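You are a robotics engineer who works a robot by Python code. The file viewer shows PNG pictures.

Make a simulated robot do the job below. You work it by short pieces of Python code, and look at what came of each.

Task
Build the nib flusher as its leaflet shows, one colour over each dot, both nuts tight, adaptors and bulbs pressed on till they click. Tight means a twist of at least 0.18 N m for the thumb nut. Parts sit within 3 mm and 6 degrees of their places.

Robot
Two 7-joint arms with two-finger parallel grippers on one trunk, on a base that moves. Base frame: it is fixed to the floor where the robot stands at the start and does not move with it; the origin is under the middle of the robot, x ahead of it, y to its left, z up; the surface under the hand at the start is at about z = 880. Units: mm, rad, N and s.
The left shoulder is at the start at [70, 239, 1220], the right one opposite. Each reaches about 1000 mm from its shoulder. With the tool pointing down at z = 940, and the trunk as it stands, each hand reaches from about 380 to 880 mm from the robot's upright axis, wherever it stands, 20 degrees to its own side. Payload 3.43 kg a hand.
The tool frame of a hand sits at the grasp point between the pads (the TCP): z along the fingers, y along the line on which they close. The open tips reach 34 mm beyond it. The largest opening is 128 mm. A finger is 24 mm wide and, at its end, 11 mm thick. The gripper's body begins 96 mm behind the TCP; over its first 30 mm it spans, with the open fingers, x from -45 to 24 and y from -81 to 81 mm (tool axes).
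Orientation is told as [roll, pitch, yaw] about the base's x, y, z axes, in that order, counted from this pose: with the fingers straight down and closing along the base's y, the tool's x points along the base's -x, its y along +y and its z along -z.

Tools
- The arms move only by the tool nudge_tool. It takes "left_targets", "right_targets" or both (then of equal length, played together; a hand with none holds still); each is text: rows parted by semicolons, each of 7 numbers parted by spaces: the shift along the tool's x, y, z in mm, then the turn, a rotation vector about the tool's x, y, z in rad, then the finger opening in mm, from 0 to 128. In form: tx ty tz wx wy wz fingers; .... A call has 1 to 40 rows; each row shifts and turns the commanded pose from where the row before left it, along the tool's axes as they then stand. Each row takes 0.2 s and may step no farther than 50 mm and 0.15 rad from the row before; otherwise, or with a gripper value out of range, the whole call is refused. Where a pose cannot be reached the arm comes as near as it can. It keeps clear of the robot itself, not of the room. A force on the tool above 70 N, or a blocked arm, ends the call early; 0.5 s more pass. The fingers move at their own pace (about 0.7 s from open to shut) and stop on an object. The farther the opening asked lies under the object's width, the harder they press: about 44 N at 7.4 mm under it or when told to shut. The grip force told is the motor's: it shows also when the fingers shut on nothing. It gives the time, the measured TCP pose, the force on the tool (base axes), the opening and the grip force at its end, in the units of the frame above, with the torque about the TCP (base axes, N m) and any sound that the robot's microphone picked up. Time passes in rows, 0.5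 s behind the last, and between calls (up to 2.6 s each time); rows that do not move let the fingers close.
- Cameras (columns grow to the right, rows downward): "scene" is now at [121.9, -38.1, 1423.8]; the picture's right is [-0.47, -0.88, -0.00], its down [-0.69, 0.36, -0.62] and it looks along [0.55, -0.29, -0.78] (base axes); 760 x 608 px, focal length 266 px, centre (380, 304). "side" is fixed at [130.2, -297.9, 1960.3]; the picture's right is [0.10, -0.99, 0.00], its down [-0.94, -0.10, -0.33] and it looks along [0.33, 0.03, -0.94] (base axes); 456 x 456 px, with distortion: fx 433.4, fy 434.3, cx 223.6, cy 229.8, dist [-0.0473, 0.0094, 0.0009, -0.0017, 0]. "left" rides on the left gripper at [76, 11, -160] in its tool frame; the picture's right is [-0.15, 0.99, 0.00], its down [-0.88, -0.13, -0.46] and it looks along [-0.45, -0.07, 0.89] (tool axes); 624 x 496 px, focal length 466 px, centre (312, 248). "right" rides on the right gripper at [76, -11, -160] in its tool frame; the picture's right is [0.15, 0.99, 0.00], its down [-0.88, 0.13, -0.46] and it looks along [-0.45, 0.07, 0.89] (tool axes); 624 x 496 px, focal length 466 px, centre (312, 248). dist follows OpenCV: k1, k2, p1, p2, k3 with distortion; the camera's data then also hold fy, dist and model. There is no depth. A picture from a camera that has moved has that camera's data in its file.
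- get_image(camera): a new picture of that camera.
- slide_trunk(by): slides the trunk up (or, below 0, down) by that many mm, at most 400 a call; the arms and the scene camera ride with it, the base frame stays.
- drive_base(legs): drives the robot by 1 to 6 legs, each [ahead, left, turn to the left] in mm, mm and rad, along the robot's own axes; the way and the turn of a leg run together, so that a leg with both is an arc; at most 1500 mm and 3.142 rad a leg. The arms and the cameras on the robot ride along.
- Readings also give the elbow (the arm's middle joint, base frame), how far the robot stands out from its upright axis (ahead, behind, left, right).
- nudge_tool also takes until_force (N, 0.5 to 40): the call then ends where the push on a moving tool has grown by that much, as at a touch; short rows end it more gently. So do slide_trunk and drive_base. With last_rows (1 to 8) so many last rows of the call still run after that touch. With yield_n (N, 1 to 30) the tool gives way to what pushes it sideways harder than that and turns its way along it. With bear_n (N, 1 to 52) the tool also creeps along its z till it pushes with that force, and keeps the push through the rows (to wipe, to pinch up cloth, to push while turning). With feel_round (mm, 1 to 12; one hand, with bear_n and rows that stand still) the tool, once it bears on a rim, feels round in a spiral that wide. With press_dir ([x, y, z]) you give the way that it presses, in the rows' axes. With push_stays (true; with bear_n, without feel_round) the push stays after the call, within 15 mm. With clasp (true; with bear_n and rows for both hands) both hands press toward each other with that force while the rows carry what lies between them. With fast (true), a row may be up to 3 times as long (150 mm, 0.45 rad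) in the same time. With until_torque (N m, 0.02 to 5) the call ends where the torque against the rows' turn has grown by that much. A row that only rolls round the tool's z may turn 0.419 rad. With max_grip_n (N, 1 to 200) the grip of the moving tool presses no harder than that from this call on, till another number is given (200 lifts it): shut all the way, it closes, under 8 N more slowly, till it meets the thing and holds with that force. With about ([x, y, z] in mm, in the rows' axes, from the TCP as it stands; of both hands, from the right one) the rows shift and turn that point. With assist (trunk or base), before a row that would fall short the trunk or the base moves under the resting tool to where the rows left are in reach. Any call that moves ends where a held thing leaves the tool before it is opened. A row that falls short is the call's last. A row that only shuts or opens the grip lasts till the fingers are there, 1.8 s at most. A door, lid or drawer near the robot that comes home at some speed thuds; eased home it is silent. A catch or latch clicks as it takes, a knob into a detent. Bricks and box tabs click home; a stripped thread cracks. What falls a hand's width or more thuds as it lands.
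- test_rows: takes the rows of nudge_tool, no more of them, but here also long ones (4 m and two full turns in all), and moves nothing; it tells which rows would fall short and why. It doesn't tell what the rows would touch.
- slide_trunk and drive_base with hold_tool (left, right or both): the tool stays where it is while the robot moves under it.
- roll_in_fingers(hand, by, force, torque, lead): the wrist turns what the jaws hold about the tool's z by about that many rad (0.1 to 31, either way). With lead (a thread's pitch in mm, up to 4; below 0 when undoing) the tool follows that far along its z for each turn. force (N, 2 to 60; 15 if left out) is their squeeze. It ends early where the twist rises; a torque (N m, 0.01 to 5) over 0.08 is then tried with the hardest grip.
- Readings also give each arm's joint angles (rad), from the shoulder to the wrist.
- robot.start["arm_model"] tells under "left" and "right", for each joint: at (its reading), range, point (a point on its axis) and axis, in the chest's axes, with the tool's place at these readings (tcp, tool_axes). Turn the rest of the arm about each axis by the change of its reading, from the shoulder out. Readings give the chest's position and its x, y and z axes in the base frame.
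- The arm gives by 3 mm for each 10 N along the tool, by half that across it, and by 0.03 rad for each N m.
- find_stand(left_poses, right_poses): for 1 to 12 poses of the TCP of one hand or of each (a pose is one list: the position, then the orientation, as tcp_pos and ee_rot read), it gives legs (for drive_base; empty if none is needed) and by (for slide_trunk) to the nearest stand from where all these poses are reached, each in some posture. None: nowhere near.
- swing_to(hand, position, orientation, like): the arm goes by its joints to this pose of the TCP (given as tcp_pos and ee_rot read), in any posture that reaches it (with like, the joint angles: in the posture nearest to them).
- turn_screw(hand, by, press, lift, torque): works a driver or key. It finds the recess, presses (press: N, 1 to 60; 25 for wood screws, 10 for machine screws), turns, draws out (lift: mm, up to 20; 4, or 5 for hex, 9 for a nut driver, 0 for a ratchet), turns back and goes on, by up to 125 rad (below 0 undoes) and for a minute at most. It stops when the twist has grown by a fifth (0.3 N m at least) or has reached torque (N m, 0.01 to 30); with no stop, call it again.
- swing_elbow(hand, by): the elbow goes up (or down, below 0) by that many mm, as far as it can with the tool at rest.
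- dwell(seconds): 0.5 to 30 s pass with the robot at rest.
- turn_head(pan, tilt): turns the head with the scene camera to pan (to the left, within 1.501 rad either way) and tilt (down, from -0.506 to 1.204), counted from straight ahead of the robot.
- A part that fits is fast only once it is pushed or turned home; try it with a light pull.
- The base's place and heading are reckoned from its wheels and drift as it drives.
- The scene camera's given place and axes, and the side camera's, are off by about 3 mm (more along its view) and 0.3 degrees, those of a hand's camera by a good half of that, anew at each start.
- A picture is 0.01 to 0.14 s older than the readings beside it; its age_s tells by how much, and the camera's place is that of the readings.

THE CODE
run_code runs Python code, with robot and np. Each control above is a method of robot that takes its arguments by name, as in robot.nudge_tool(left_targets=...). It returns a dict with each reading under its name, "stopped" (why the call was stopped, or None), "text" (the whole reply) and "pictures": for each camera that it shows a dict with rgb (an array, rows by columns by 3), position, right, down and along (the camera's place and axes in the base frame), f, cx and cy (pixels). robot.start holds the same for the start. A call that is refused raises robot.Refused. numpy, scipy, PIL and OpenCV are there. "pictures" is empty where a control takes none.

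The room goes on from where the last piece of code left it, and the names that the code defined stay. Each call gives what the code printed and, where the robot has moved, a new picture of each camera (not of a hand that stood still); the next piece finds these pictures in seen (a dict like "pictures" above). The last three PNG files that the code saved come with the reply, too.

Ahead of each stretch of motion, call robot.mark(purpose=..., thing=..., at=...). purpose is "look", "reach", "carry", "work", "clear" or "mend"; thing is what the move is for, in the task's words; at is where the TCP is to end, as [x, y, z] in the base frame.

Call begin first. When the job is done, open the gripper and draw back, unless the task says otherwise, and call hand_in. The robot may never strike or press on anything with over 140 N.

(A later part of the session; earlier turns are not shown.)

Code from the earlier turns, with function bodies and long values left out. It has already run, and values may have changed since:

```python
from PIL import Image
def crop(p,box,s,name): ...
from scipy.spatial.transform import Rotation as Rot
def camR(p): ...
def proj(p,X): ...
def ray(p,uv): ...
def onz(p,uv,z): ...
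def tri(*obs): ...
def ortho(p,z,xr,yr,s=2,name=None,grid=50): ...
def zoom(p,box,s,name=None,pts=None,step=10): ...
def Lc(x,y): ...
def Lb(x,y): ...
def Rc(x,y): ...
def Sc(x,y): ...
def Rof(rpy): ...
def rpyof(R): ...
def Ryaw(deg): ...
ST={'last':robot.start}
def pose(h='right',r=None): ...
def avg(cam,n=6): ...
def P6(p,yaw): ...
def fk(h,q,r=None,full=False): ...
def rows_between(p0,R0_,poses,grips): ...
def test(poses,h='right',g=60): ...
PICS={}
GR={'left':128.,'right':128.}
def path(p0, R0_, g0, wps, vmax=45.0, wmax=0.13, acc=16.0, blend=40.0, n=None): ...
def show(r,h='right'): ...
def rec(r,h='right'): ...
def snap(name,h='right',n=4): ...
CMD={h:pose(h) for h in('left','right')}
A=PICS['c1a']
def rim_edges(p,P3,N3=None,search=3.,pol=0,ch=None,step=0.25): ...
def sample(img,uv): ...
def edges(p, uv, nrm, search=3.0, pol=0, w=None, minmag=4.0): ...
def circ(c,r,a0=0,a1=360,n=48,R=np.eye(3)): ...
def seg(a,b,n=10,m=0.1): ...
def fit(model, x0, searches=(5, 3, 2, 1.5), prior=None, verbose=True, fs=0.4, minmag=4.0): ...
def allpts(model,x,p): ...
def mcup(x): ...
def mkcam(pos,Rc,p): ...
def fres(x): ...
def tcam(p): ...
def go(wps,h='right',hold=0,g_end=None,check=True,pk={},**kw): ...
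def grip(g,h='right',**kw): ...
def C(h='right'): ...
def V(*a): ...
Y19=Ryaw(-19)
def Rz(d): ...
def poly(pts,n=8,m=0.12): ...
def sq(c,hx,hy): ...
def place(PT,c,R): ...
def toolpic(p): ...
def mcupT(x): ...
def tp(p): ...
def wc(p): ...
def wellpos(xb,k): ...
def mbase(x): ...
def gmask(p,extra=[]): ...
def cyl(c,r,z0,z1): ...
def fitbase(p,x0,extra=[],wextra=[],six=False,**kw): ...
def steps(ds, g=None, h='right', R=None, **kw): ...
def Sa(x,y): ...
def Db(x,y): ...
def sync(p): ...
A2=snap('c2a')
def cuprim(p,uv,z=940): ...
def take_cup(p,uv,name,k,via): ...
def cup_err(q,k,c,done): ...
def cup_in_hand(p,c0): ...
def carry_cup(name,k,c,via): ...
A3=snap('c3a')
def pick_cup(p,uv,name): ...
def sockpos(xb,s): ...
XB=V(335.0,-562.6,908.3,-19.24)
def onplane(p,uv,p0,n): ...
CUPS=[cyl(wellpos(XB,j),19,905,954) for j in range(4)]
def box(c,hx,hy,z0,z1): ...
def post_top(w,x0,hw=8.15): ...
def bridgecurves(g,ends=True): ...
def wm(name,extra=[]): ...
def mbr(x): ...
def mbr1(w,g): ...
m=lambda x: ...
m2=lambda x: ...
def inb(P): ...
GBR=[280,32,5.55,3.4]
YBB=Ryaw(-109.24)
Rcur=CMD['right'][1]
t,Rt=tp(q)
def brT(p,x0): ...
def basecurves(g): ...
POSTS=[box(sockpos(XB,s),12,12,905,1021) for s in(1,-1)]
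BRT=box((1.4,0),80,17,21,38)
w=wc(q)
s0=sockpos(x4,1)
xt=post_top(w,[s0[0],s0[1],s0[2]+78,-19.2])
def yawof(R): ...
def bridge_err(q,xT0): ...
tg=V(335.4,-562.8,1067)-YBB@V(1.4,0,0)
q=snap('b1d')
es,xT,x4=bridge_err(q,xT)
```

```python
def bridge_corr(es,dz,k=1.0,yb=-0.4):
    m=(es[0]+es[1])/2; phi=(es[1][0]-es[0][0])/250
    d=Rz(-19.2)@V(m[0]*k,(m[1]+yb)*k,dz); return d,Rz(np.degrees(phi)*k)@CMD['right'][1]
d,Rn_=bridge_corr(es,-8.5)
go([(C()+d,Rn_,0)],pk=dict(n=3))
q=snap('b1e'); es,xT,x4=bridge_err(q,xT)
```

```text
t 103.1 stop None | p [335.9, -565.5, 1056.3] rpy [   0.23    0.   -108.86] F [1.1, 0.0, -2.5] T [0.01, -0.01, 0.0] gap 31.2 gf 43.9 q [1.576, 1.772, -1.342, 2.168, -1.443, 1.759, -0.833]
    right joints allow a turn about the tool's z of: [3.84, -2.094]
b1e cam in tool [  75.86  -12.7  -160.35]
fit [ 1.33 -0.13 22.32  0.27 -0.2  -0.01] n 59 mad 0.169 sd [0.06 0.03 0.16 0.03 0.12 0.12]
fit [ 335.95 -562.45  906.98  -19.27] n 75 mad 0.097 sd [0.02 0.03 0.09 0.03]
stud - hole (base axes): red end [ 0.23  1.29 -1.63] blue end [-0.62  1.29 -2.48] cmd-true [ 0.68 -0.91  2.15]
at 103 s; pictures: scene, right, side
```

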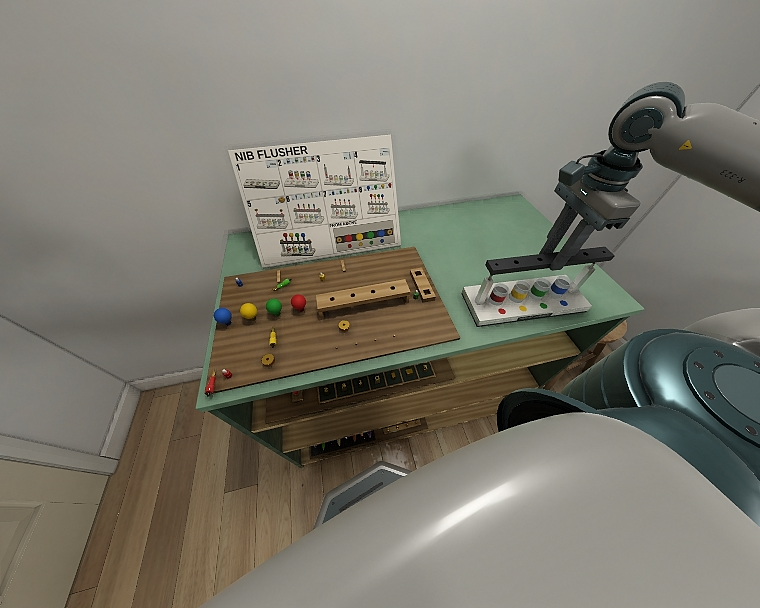

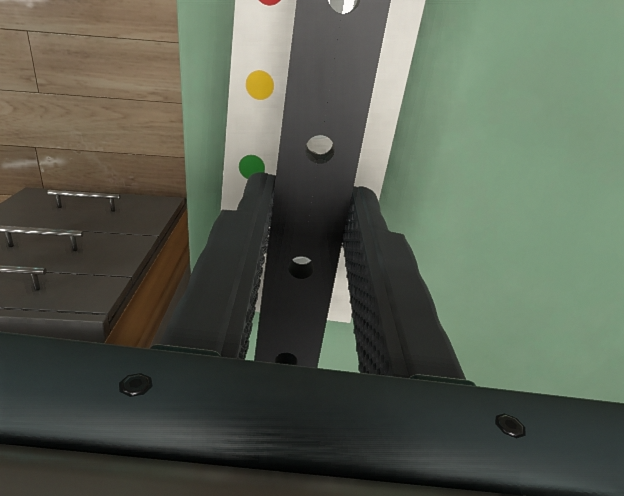

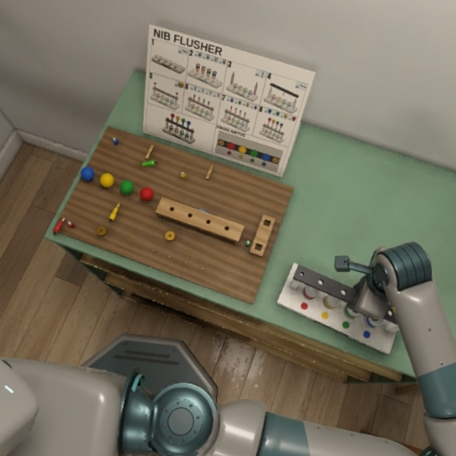

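```python
def steps2(ds,Rnew,h='right',**kw):
    p,R_=CMD[h]; ps=[]
    for d in ds: p=p+np.array(d,float); ps.append((p,Rnew))
    r=rec(robot.nudge_tool(**{h+'_targets':rows_between(*CMD[h],ps,[GR[h]]*len(ps))},**kw),h)
    CMD[h]=(pose(h)[0],Rnew) if r['stopped'] else ps[-1]
    return r
d,Rn_=bridge_corr(es,0,k=0.8)
r=steps2([d,(0,0,-1.5),(0,0,-2),(0,0,-2),(0,0,-3)]+[(0,0,-4.5)]*8,Rn_,until_force=6)
q=snap('b1f'); es,xT,x4=bridge_err(q,xT)
```

```text
t 105.6 stop stopped in row 10 (right hand): the force on the tool changed by as much as was asked; the commanded pose now lies on the row's line, as far along as the tool got | p [336.7, -562.6, 1038.6] rpy [   0.11    0.11 -108.86] F [-0.5, -0.7, 0.0] T [0.06, -0.02, 0.03] gap 31.2 gf 43.7 q [1.541, 1.775, -1.372, 2.176, -1.471, 1.702, -0.831]
    right joints allow a turn about the tool's z of: [3.84, -2.094] | stopped in row 10 (right hand): the force on the tool changed by as much as was asked; the commanded pose now lies on the row's line, as far along as the tool got
b1f cam in tool [  74.46  -10.64 -160.47]
fit [ 1.32 -0.12 22.32  0.26 -0.19  0.  ] n 57 mad 0.153 sd [0.05 0.02 0.14 0.03 0.1  0.11]
fit [ 336.49 -563.48  908.37  -19.23] n 72 mad 0.108 sd [0.03 0.03 0.09 0.03]
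stud - hole (base axes): red end [-1.07 -1.23 17.04] blue end [-1.62 -1.23 16.8 ] cmd-true [-1.01  1.49 -0.17]
at 106 s; pictures: scene, right, side
```

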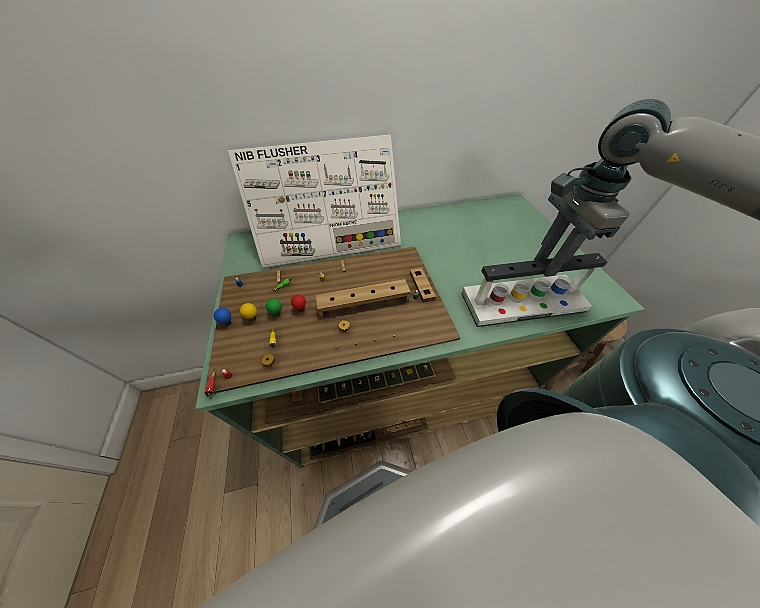

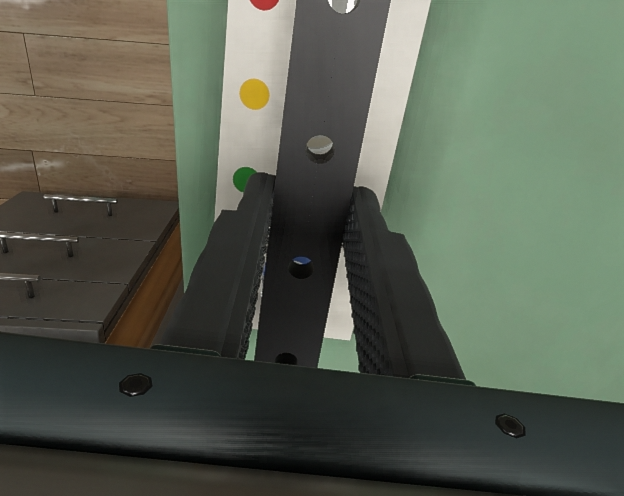

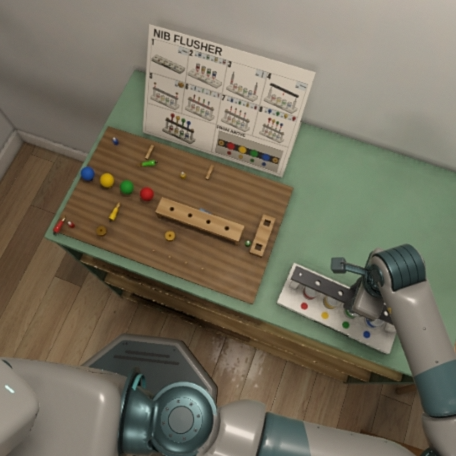

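```python
d,Rn_=bridge_corr(es,-1,k=0.9,yb=0)
r=steps2([d]+[(0,0,-3.5)]*7,Rn_,until_force=10)
q=snap('b1g'); es,xT,x4=bridge_err(q,xT)
```

```text
t 106.9 stop stopped in row 4 (right hand): the force on the tool changed by as much as was asked; the commanded pose now lies on the row's line, as far along as the tool got | p [335.7, -564.8, 1038.1] rpy [   0.11    0.11 -108.86] F [-1.3, 0.2, -0.4] T [0.09, 0.0, 0.01] gap 31.2 gf 43.6 q [1.534, 1.777, -1.365, 2.173, -1.471, 1.7, -0.838]
    right joints allow a turn about the tool's z of: [3.84, -2.094] | stopped in row 4 (right hand): the force on the tool changed by as much as was asked; the commanded pose now lies on the row's line, as far along as the tool got
b1g cam in tool [  75.32   -9.66 -161.27]
fit [ 1.34 -0.13 22.33  0.27 -0.25 -0.01] n 58 mad 0.159 sd [0.06 0.02 0.15 0.03 0.11 0.12]
fit [ 337.37 -563.98  908.74  -19.17] n 70 mad 0.101 sd [0.02 0.03 0.08 0.03]
stud - hole (base axes): red end [-1.28  0.22 17.27] blue end [-2.06  0.22 16.59] cmd-true [-2.65  1.23 -1.05]
at 107 s; pictures: scene, side
```

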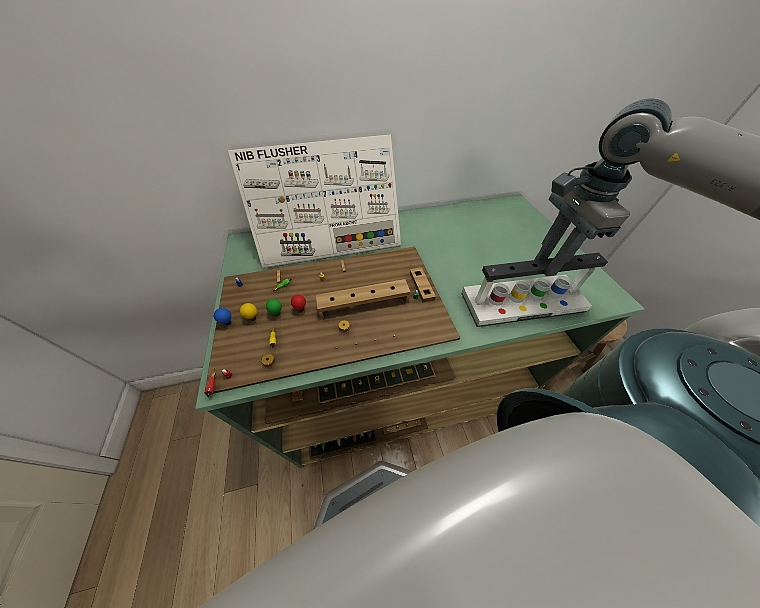

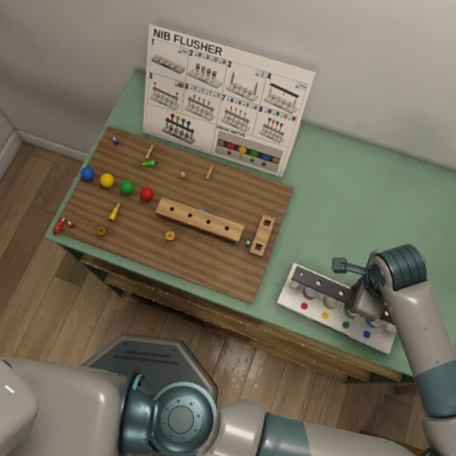

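```python
d,Rn_=bridge_corr(es,1.5,k=1.0,yb=-0.2)
r=steps2([(0,0,1.0),d,(0,0,0)],Rn_)
q=snap('b1h'); es,xT,x4=bridge_err(q,xT)
S1=avg('scene',8); zoom(S1,(465,235,625,335),7,'a.png')
```

```text
t 107.8 stop None | p [334.1, -564.7, 1041.4] rpy [   0.17    0.06 -109.43] F [0.4, -0.4, -1.6] T [0.0, -0.01, 0.02] gap 31.2 gf 43.8 q [1.534, 1.784, -1.361, 2.176, -1.466, 1.705, -0.831]
    right joints allow a turn about the tool's z of: [3.84, -2.094]
b1h cam in tool [  74.24  -11.67 -158.66]
fit [ 1.34 -0.12 22.31  0.26 -0.2  -0.  ] n 59 mad 0.166 sd [0.06 0.03 0.16 0.03 0.12 0.12]
fit [ 336.22 -563.37  907.19  -19.18] n 71 mad 0.112 sd [0.03 0.03 0.09 0.03]
stud - hole (base axes): red end [ 0.31  1.63 14.96] blue end [ 1.61  1.63 14.68] cmd-true [-0.15  1.69  0.93]
at 108 s; pictures: scene, right, side, a.png
```

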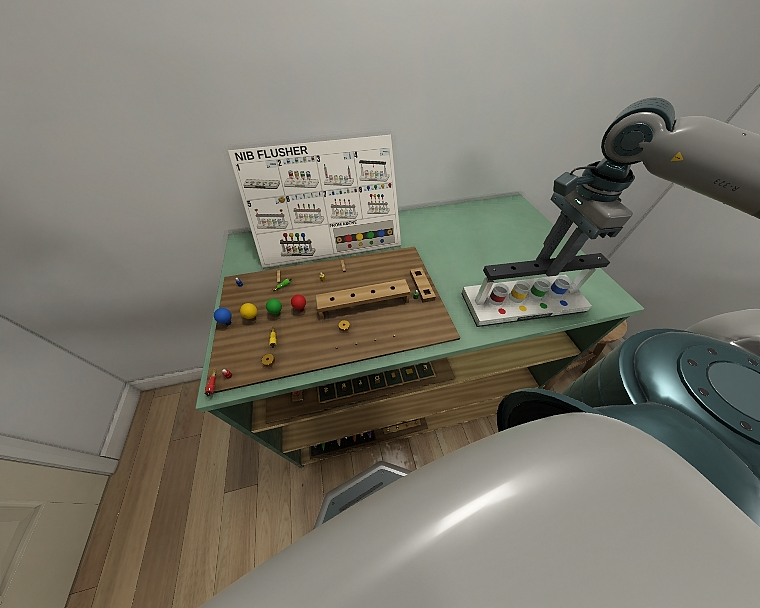

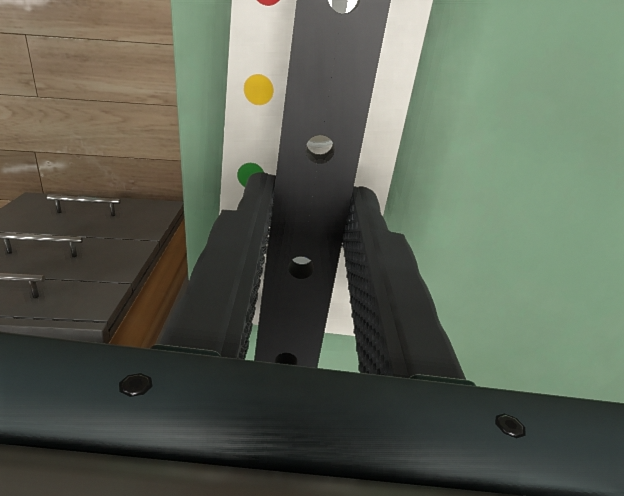

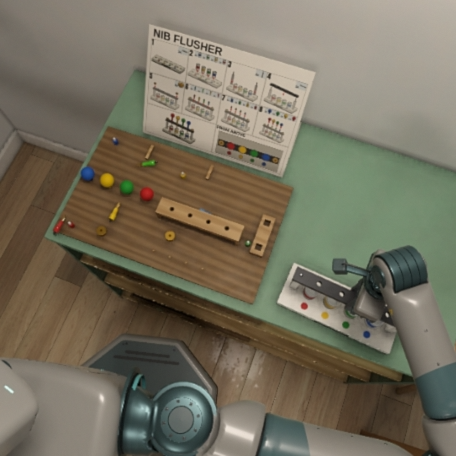

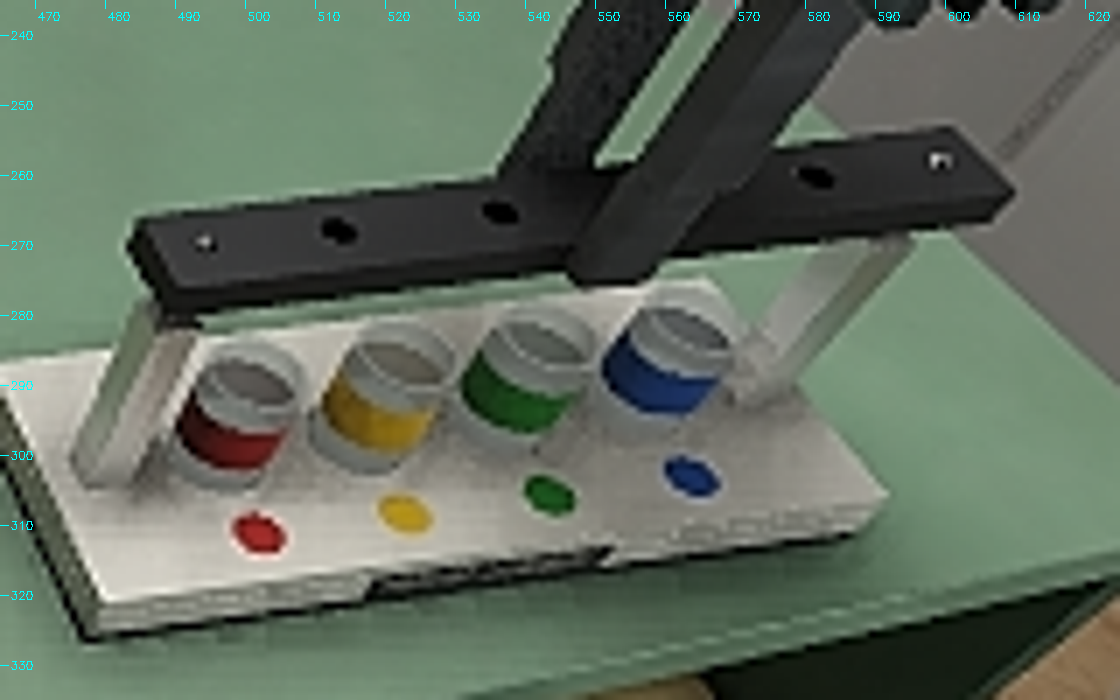

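```python
d=Rz(-19.2)@V(1.2,0.4,-0.5); Rn_=Rz(0.2)@CMD['right'][1]
r=steps2([d,(0,0,-1.5),(0,0,-2),(0,0,-2)]+[(0,0,-3.5)]*6,Rn_,until_force=9)
q=snap('b1i'); es,xT,x4=bridge_err(q,xT)
```

```text
t 109.4 stop stopped in row 6 (right hand): the force on the tool changed by as much as was asked; the commanded pose now lies on the row's line, as far along as the tool got | p [333.7, -563.8, 1038.4] rpy [   0.17    0.06 -109.43] F [0.2, 0.4, -0.3] T [0.0, -0.02, 0.01] gap 31.2 gf 43.4 q [1.527, 1.782, -1.361, 2.176, -1.47, 1.698, -0.831]
    right joints allow a turn about the tool's z of: [3.84, -2.094] | stopped in row 6 (right hand): the force on the tool changed by as much as was asked; the commanded pose now lies on the row's line, as far along as the tool got
b1i cam in tool [  75.48  -11.15 -159.36]
fit [ 1.34 -0.12 22.22  0.26 -0.18 -0.  ] n 57 mad 0.18 sd [0.06 0.03 0.17 0.03 0.12 0.13]
fit [ 335.38 -562.22  907.18  -19.23] n 69 mad 0.128 sd [0.03 0.04 0.1  0.03]
stud - hole (base axes): red end [-0.38  0.88 17.24] blue end [ 0.71  0.88 16.54] cmd-true [-0.81  0.47  0.89]
at 109 s; pictures: scene, side
```

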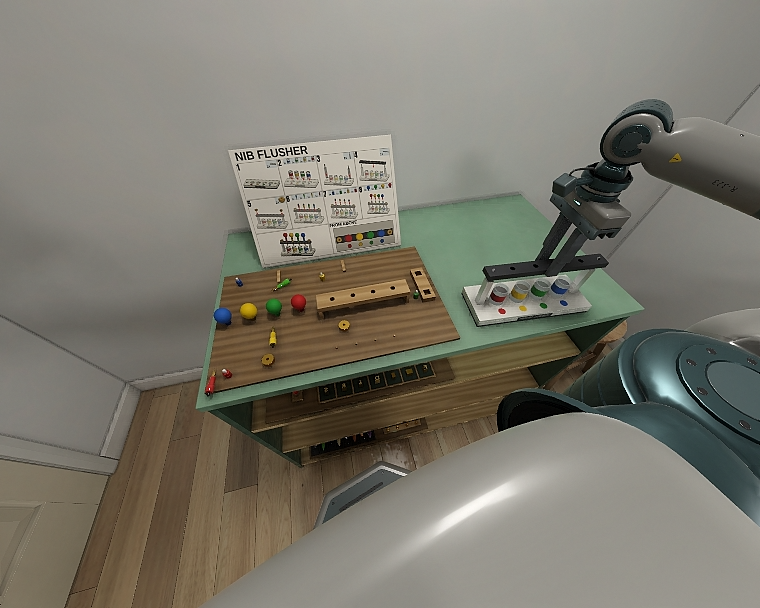

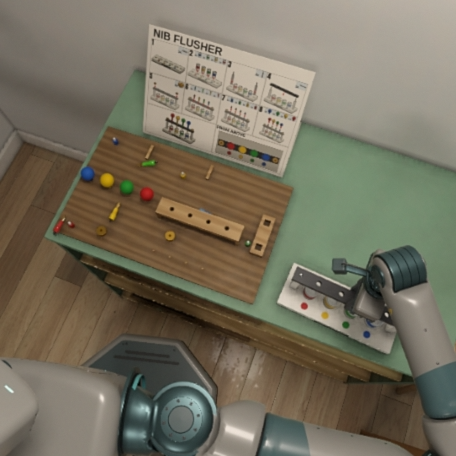

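```python
robot.mark(purpose='work',thing='bridge',at=(C()+V(0,0,-15)).tolist())
r=steps([(0,0,0)]*3,bear_n=12,feel_round=3)
q=snap('b1j'); es,xT,x4=bridge_err(q,xT)
```

```text
t 113.8 stop stopped in row 3 (right hand): it sank and bears again, or is held from two sides; the commanded pose is now the measured one | p [335.0, -564.2, 1032.5] rpy [   0.29   -3.04 -109.26] F [-0.3, -0.6, 0.3] T [-0.04, 0.06, 0.02] gap 31.2 gf 44.0 q [1.497, 1.765, -1.354, 2.203, -1.517, 1.71, -0.796]
    right joints allow a turn about the tool's z of: [3.665, -2.094] | the right tool went since the first touch: [0.5, 0.4, -6.5] | stopped in row 3 (right hand): it sank and bears again, or is held from two sides; the commanded pose is now the measured one
b1j cam in tool [  75.39  -11.61 -158.78]
fit [ 1.34 -0.12 22.33  0.27 -0.23 -0.  ] n 59 mad 0.164 sd [0.06 0.03 0.15 0.03 0.11 0.12]
fit [ 336.13 -562.92  907.12  -19.23] n 68 mad 0.114 sd [0.03 0.04 0.09 0.03]
stud - hole (base axes): red end [-0.23  2.19 30.5 ] blue end [ 0.11  1.82 16.82] cmd-true [-0.61  0.1   1.69]
at 114 s; pictures: scene, right, side
```

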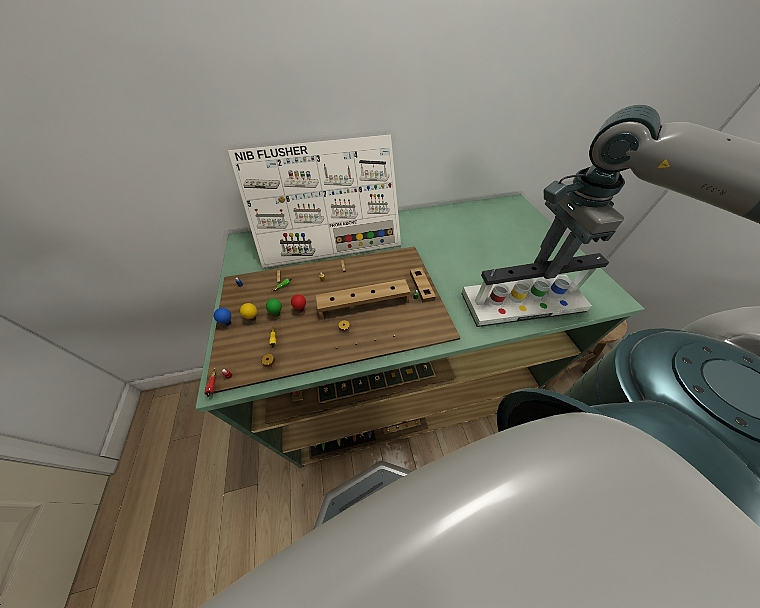

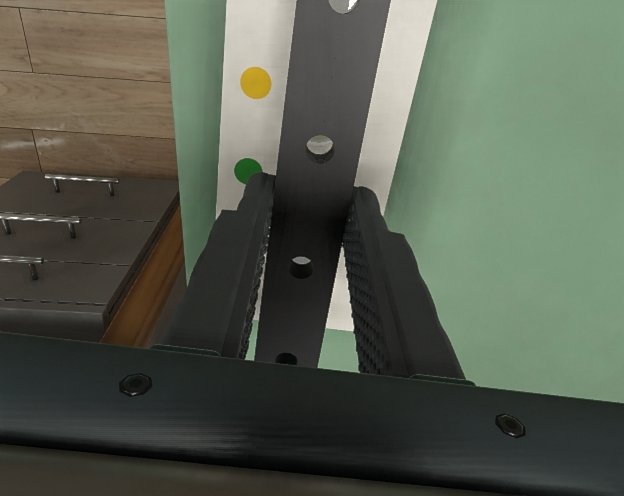

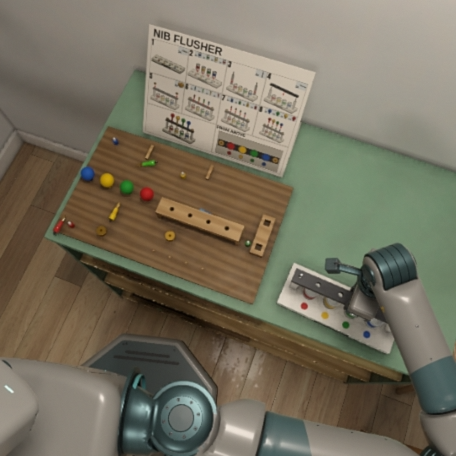

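```python
def bridge_target(q,xT,x4,dep_red,dep_blue,off=(0,0),offx_red=0):
    # the tool pose that puts the holes' lower ends on the nominal studs at these depths; gives the change of pose
    t,Rt=tp(q); RT=Rot.from_euler('zyx',xT[3:6],degrees=True).as_matrix()@Rz(90)
    a=[t+Rt@(xT[:3]+V(0,0,14.5)+s*125*(RT@V(0,-1,0))) for s in(1,-1)]
    Rb=Rz(x4[3]); b=[sockpos(x4,1)+V(0,0,110.5-dep_red)+Rb@V(offx_red,off[1],0),sockpos(x4,-1)+V(0,0,110.5-dep_blue)+Rb@V(off[0],off[1],0)]
    u=(a[0]-a[1]);u/=np.linalg.norm(u); v=(b[0]-b[1]);v/=np.linalg.norm(v)
    dR=Rot.from_rotvec(np.cross(u,v)).as_matrix()
    tn=b[1]+dR@(t-a[1]); return tn-t,dR
dp,dR=bridge_target(q,xT,x4,23,14.5); print(dp,np.degrees(Rot.from_matrix(dR).as_rotvec()))
robot.mark(purpose='mend',thing='bridge',at=(C()+dp).tolist())
go([(C()+dp,dR@CMD['right'][1],0)],pk=dict(n=3))
q=snap('b1k'); es,xT,x4=bridge_err(q,xT)
```

```text
[0.33 1.12 4.91] [ 1.13 -0.39  0.08]
t 114.7 stop None | p [334.1, -561.3, 1035.6] rpy [   0.4    -2.06 -109.15] F [0.3, 0.3, -2.5] T [-0.02, 0.01, -0.01] gap 31.2 gf 44.0 q [1.503, 1.77, -1.347, 2.201, -1.497, 1.707, -0.801]
    right joints allow a turn about the tool's z of: [3.665, -2.094]
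b1k cam in tool [  74.89  -11.84 -160.29]
fit [ 1.31 -0.14 22.14  0.27 -0.09 -0.01] n 58 mad 0.162 sd [0.05 0.03 0.14 0.03 0.11 0.12]
fit [ 334.83 -562.62  907.75  -19.28] n 68 mad 0.091 sd [0.02 0.03 0.08 0.03]
stud - hole (base axes): red end [ 0.82 -0.33 23.98] blue end [ 1.35 -0.5  14.74] cmd-true [ 1.49 -1.23  1.86]
at 115 s; pictures: scene, right, side
```

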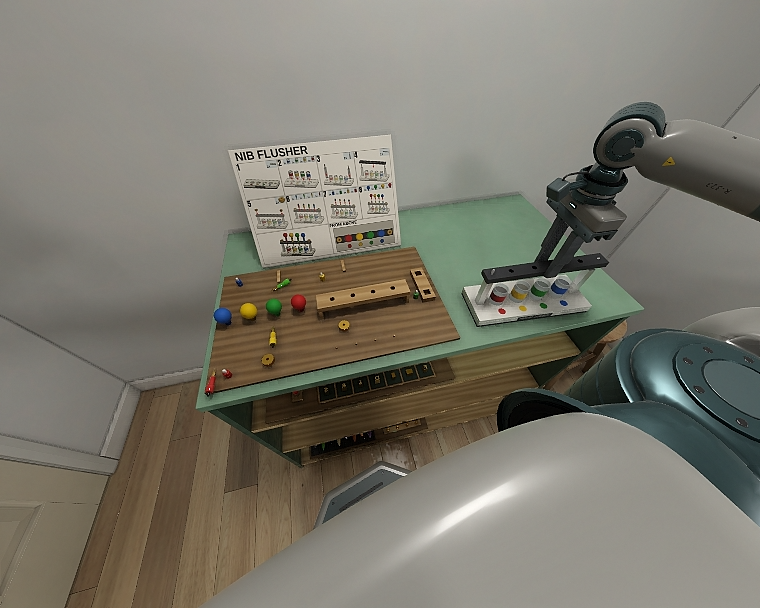

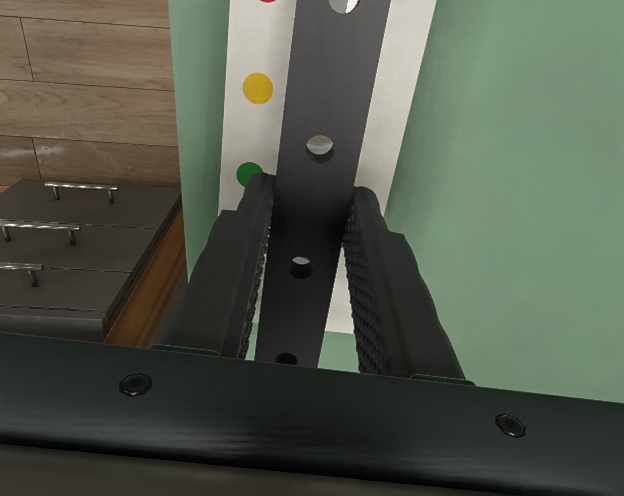

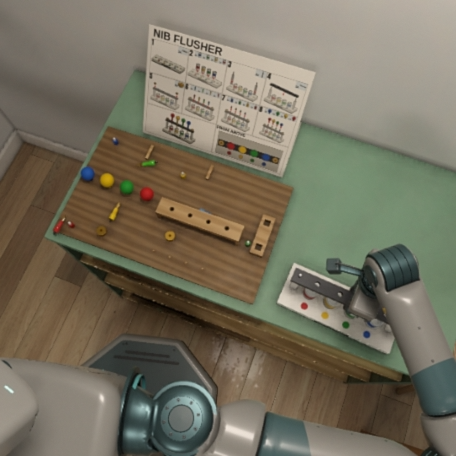

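```python
d=Rz(-19.2)@V(1.1,-0.45,-1.5); Rn_=Rz(0.1)@CMD['right'][1]
r=steps2([d*0.6,d*0.4,(0,0,0)],Rn_)
q=snap('b1l'); es,xT,x4=bridge_err(q,xT)
```

```text
t 115.6 stop None | p [336.1, -564.0, 1034.2] rpy [   0.4    -2.06 -109.15] F [0.2, -1.5, -1.9] T [0.01, -0.02, 0.01] gap 31.2 gf 44.7 q [1.499, 1.77, -1.351, 2.197, -1.503, 1.702, -0.806]
    right joints allow a turn about the tool's z of: [3.665, -2.094]
b1l cam in tool [  75.27  -12.39 -159.2 ]
fit [ 1.34 -0.13 22.27  0.26 -0.17 -0.  ] n 57 mad 0.145 sd [0.05 0.02 0.13 0.02 0.1  0.11]
fit [ 335.42 -562.77  906.86  -19.32] n 67 mad 0.138 sd [0.04 0.05 0.11 0.04]
stud - hole (base axes): red end [-0.63  0.81 25.8 ] blue end [-0.16  0.65 16.78] cmd-true [ 0.8  -0.19  3.05]
at 116 s; pictures: scene, side
```

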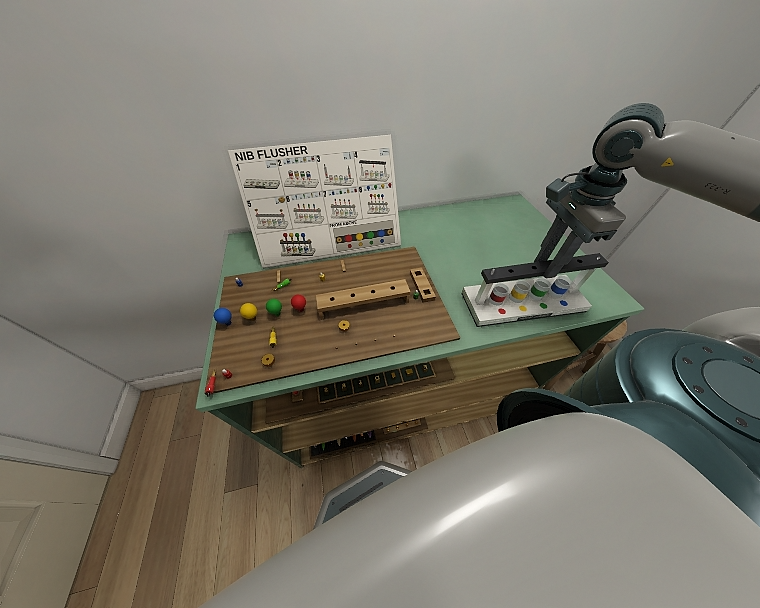

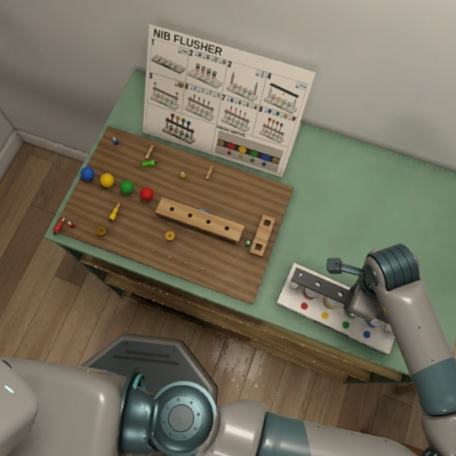

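```python
def run_poses(ps,h='right',g=None,**kw):
    g=GR[h] if g is None else g
    r=rec(robot.nudge_tool(**{h+'_targets':rows_between(*CMD[h],ps,[g]*len(ps))},**kw),h); GR[h]=g
    CMD[h]=pose(h) if r['stopped'] else ps[-1]
    return r
p0,R0_=CMD['right']; ps=[]
for dr,db in [(25.8,16.8),(26,18),(26.5,20),(27,23),(28,27),(31,31),(34,34),(37,37)]:
    dp,dR=bridge_target(q,xT,x4,dr,db,off=(0.1,-0.25),offx_red=0.4); ps.append((p0+dp,dR@R0_))
robot.mark(purpose='carry',thing='bridge',at=ps[-3][0].tolist())
r=run_poses(ps,until_force=7)
q=snap('b1m'); es,xT,x4=bridge_err(q,xT)
```

```text
t 118.0 stop stopped in row 8 (right hand): the force on the tool changed by as much as was asked; the commanded pose now lies on the row's line, as far along as the tool got | p [336.3, -565.1, 1025.2] rpy [   0.46    0.11 -109.15] F [-0.1, -0.4, -0.3] T [-0.07, 0.08, -0.04] gap 31.2 gf 43.9 q [1.485, 1.787, -1.37, 2.183, -1.492, 1.648, -0.834]
    right joints allow a turn about the tool's z of: [3.84, -2.094] | stopped in row 8 (right hand): the force on the tool changed by as much as was asked; the commanded pose now lies on the row's line, as far along as the tool got
b1m cam in tool [  75.91  -10.89 -159.44]
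fit [ 1.33 -0.13 22.36  0.27 -0.23 -0.01] n 57 mad 0.169 sd [0.06 0.03 0.16 0.03 0.12 0.12]
fit [ 337.25 -563.67  907.87  -19.27] n 68 mad 0.133 sd [0.03 0.03 0.09 0.03]
stud - hole (base axes): red end [-1.14 -0.05 31.11] blue end [-0.5  -0.05 30.63] cmd-true [-1.09  0.05  0.84]
at 118 s; pictures: scene, right, side
```

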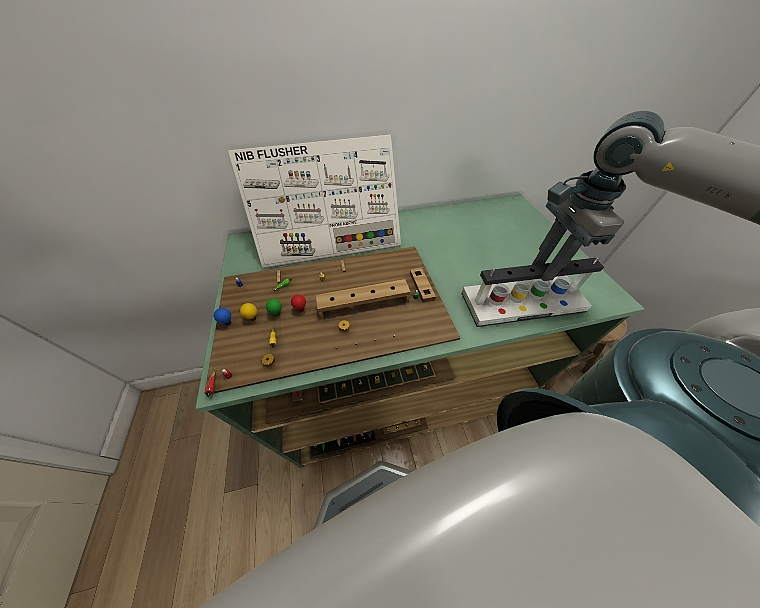

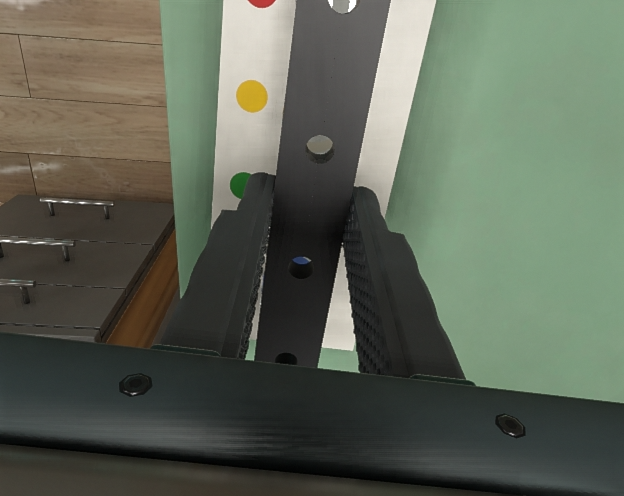

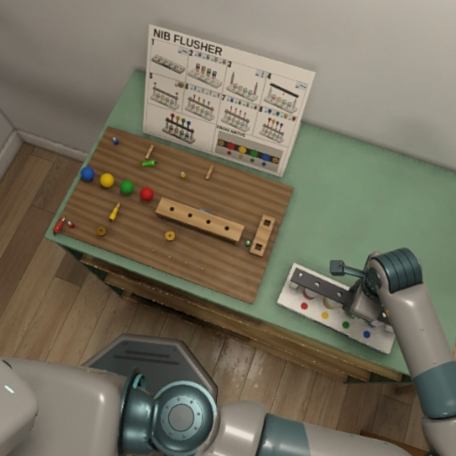

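```python
wA,wbl,wg=wc(A),wc(PICS['blue2b']),wc(A3)
im=np.hstack([zoom(wbl,(490,180,570,255),6),zoom(wg,(45,100,125,175),6),zoom(wg,(370,28,450,103),6)]); Image.fromarray(im).save('a.png')
print(tri((wbl,(531.5,223.5)),(wg,(81,141.5)),(wc(A2),(504,184))))
print(onz(wg,(411,67),902))
S1=avg('scene',8); im=np.hstack([zoom(S1,(330,312,360,340),16,step=5),zoom(S1,(253,346,283,374),16,step=5)]); Image.fromarray(im).save('b.png')
```

```text
(array([ 473.96, -122.95,  905.27]), [[0.7, -0.7], [-0.0, -0.3], [-0.6, 0.9]])
[470.55  56.52 902.  ]
at 118 s; pictures: a.png, b.png
```

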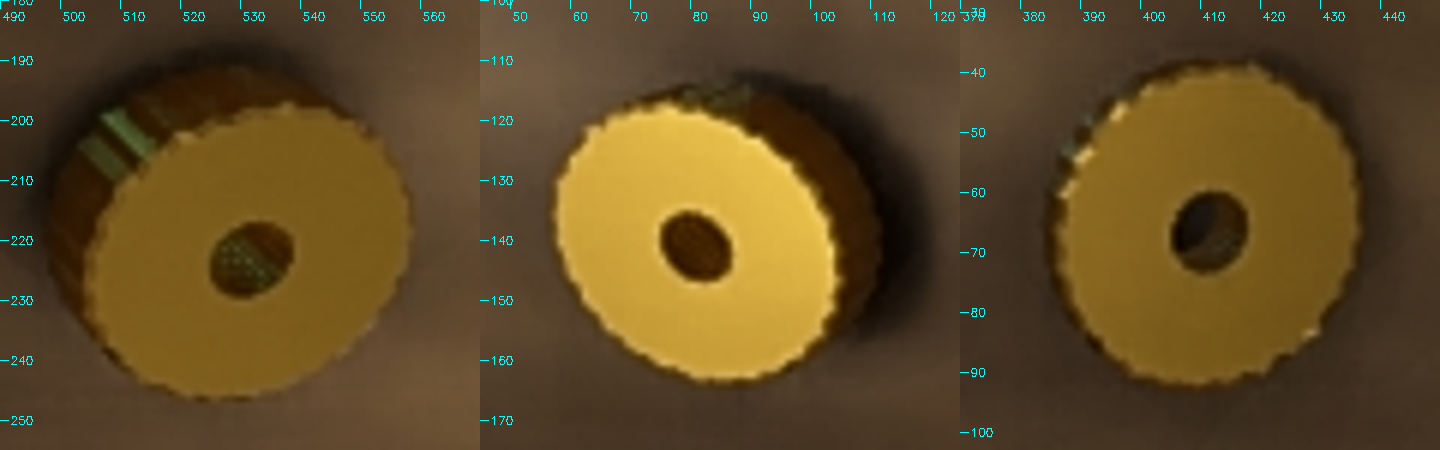

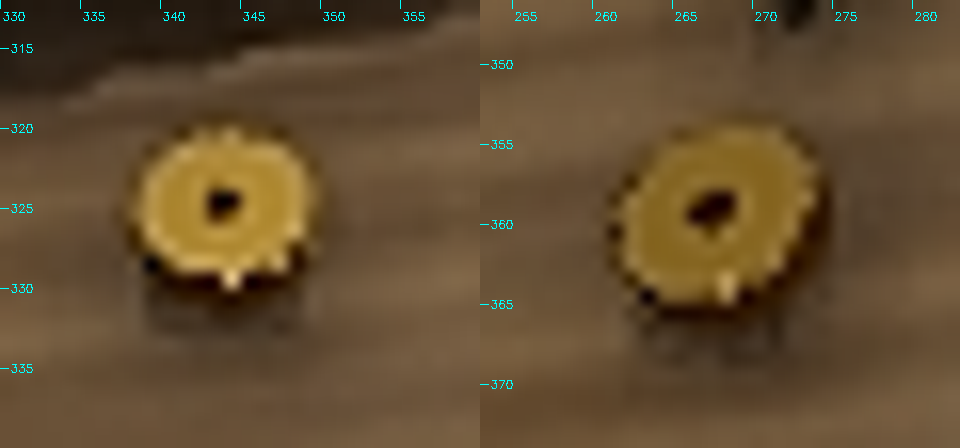

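```python
sync(q); CMD['right']=(C(),tp(q)[1])
robot.mark(purpose='clear',thing='bridge',at=(C()+V(0,0,50)).tolist())
grip(44)
robot.mark(purpose='reach',thing='thumb nut',at=[474.5,-122.8,925])
go([(C()+V(0,0,58),YBB,44),((400,-400,1075),Ryaw(-80),42),((474.5,-122.8,1005),Y19,42),((474.5,-122.8,958),Y19,42)],pk=dict(blend=25))
q=snap('n1a'); t,Rt=tp(q); print(t,C()-t,np.degrees(rpyof(Rt)))
w=wc(q); zoom(w,(260,130,370,230),9,'a.png',np.r_[circ((474.5,-122.8,904),13,n=24)[0],circ((474.5,-122.8,904),3.3,n=12)[0]],step=5)
```

```text
t 118.5 stop None | p [337.6, -564.5, 1023.3] rpy [   0.46    0.11 -109.15] F [-0.7, 0.3, 0.1] T [0.02, -0.03, 0.0] gap 44.4 gf 0.1 q [1.484, 1.784, -1.37, 2.18, -1.494, 1.646, -0.834]
    right joints allow a turn about the tool's z of: [3.84, -2.094]
t 123.3 stop None | p [470.4, -122.8, 958.0] rpy [  0.34   0.06 -18.68] F [0.5, 0.1, 0.1] T [0.01, 0.01, -0.02] gap 42.5 gf 0.0 q [1.372, 0.613, -1.408, 2.199, -1.679, 1.698, -1.25]
    right joints allow a turn about the tool's z of: [4.189, -1.745]
n1a cam in tool [  75.46  -12.04 -159.9 ]
[ 470.37 -123.35  957.58] [4.13 0.55 0.42] [  0.18   0.04 -18.54]
at 123 s; pictures: scene, right, side, a.png
```

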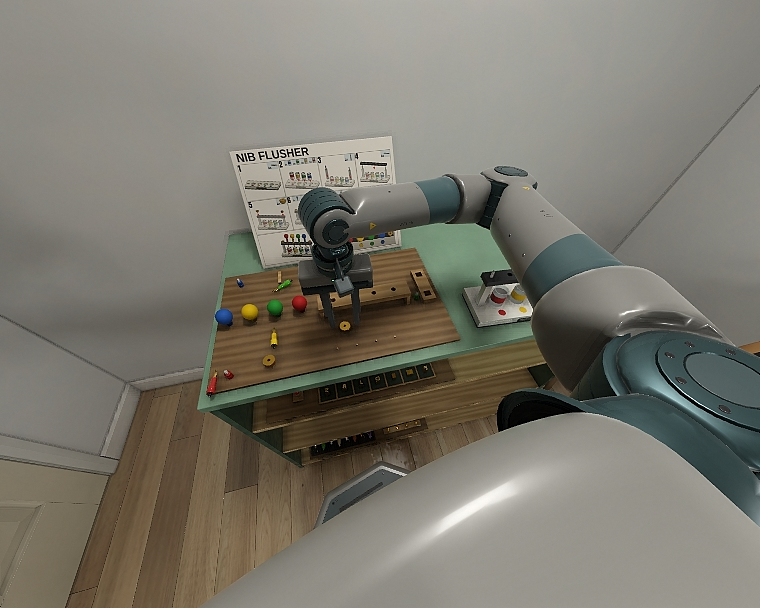

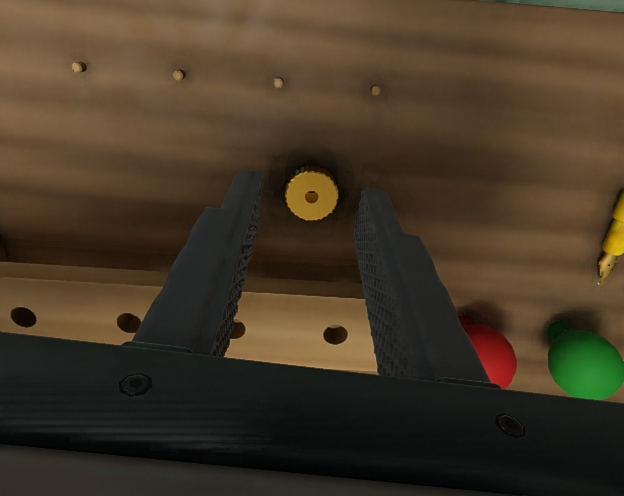

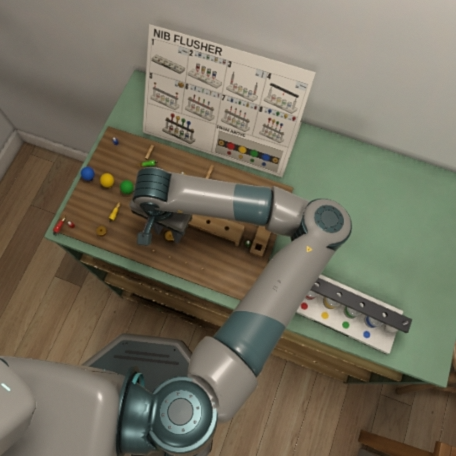

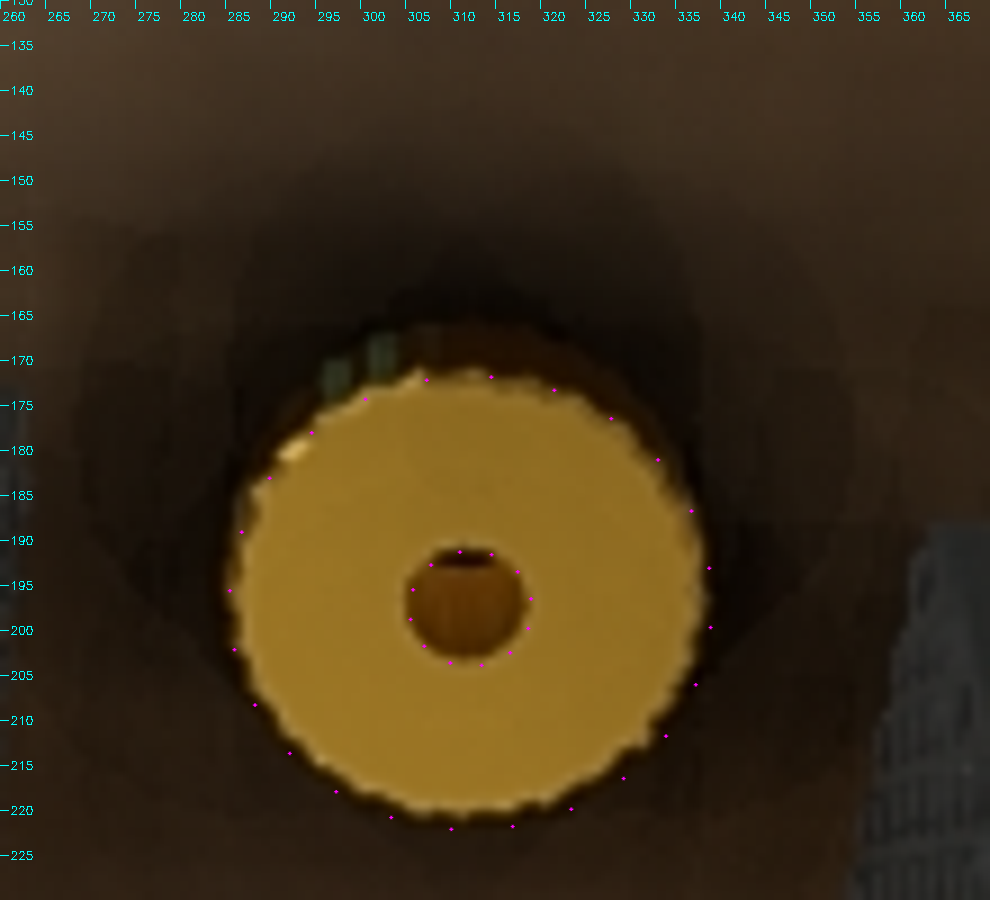

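```python
def nutfit(w,x0,z=None,r=12.85):
    if z is None: return fit(lambda x:[(w,circ(x,r,n=60),0),(w,circ(x,3.3,n=24),0)],x0,searches=(3,2,1.5))
    x=fit(lambda x:[(w,circ((x[0],x[1],z),x[2],n=60),0),(w,circ((x[0],x[1],z),x[3],n=24),0)],[x0[0],x0[1],r,3.3],searches=(3,2,1.5)); return V(x[0],x[1],z)
x=nutfit(w,[474.5,-122.8],904); t,Rt=sync(q)
tg=V(x[0],x[1],926.5)
robot.mark(purpose='reach',thing='thumb nut',at=tg.tolist())
go([(V(tg[0],tg[1],944),Y19,40),(tg,Y19,40)],g_end=0,pk=dict(acc=8))
q=snap('n1b'); t,Rt=tp(q); print(t,C()-t,np.degrees(rpyof(Rt)))
qt=toolpic(q); qt['mask']=gmask(q); n0=nutfit(qt,[0,0],t[2]-904); print(n0)
zoom(qt,(260,150,370,250),9,'a.png',np.r_[circ(n0,12.85,n=24)[0],circ(n0,3.3,n=12)[0]],step=5)
```

```text
fit [ 473.91 -122.9    12.6     3.26] n 84 mad 0.302 sd [0.07 0.06 0.05 0.09]
t 125.0 stop None | p [476.3, -122.7, 927.4] rpy [  0.06   0.23 -18.79] F [-0.3, -0.4, 0.5] T [0.0, -0.04, 0.02] gap 24.7 gf 44.1 q [1.323, 0.609, -1.44, 2.169, -1.747, 1.67, -1.278]
    right joints allow a turn about the tool's z of: [4.363, -1.745]
n1b cam in tool [  75.92  -12.04 -160.11]
[ 475.93 -122.57  927.2 ] [-2.02 -0.33 -0.7 ] [  0.07   0.24 -18.64]
fit [ 0.46 -0.08 12.77  3.29] n 55 mad 0.268 sd [0.06 0.06 0.06 0.06]
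[ 0.46 -0.08 23.2 ]
at 125 s; pictures: scene, right, side, a.png
```

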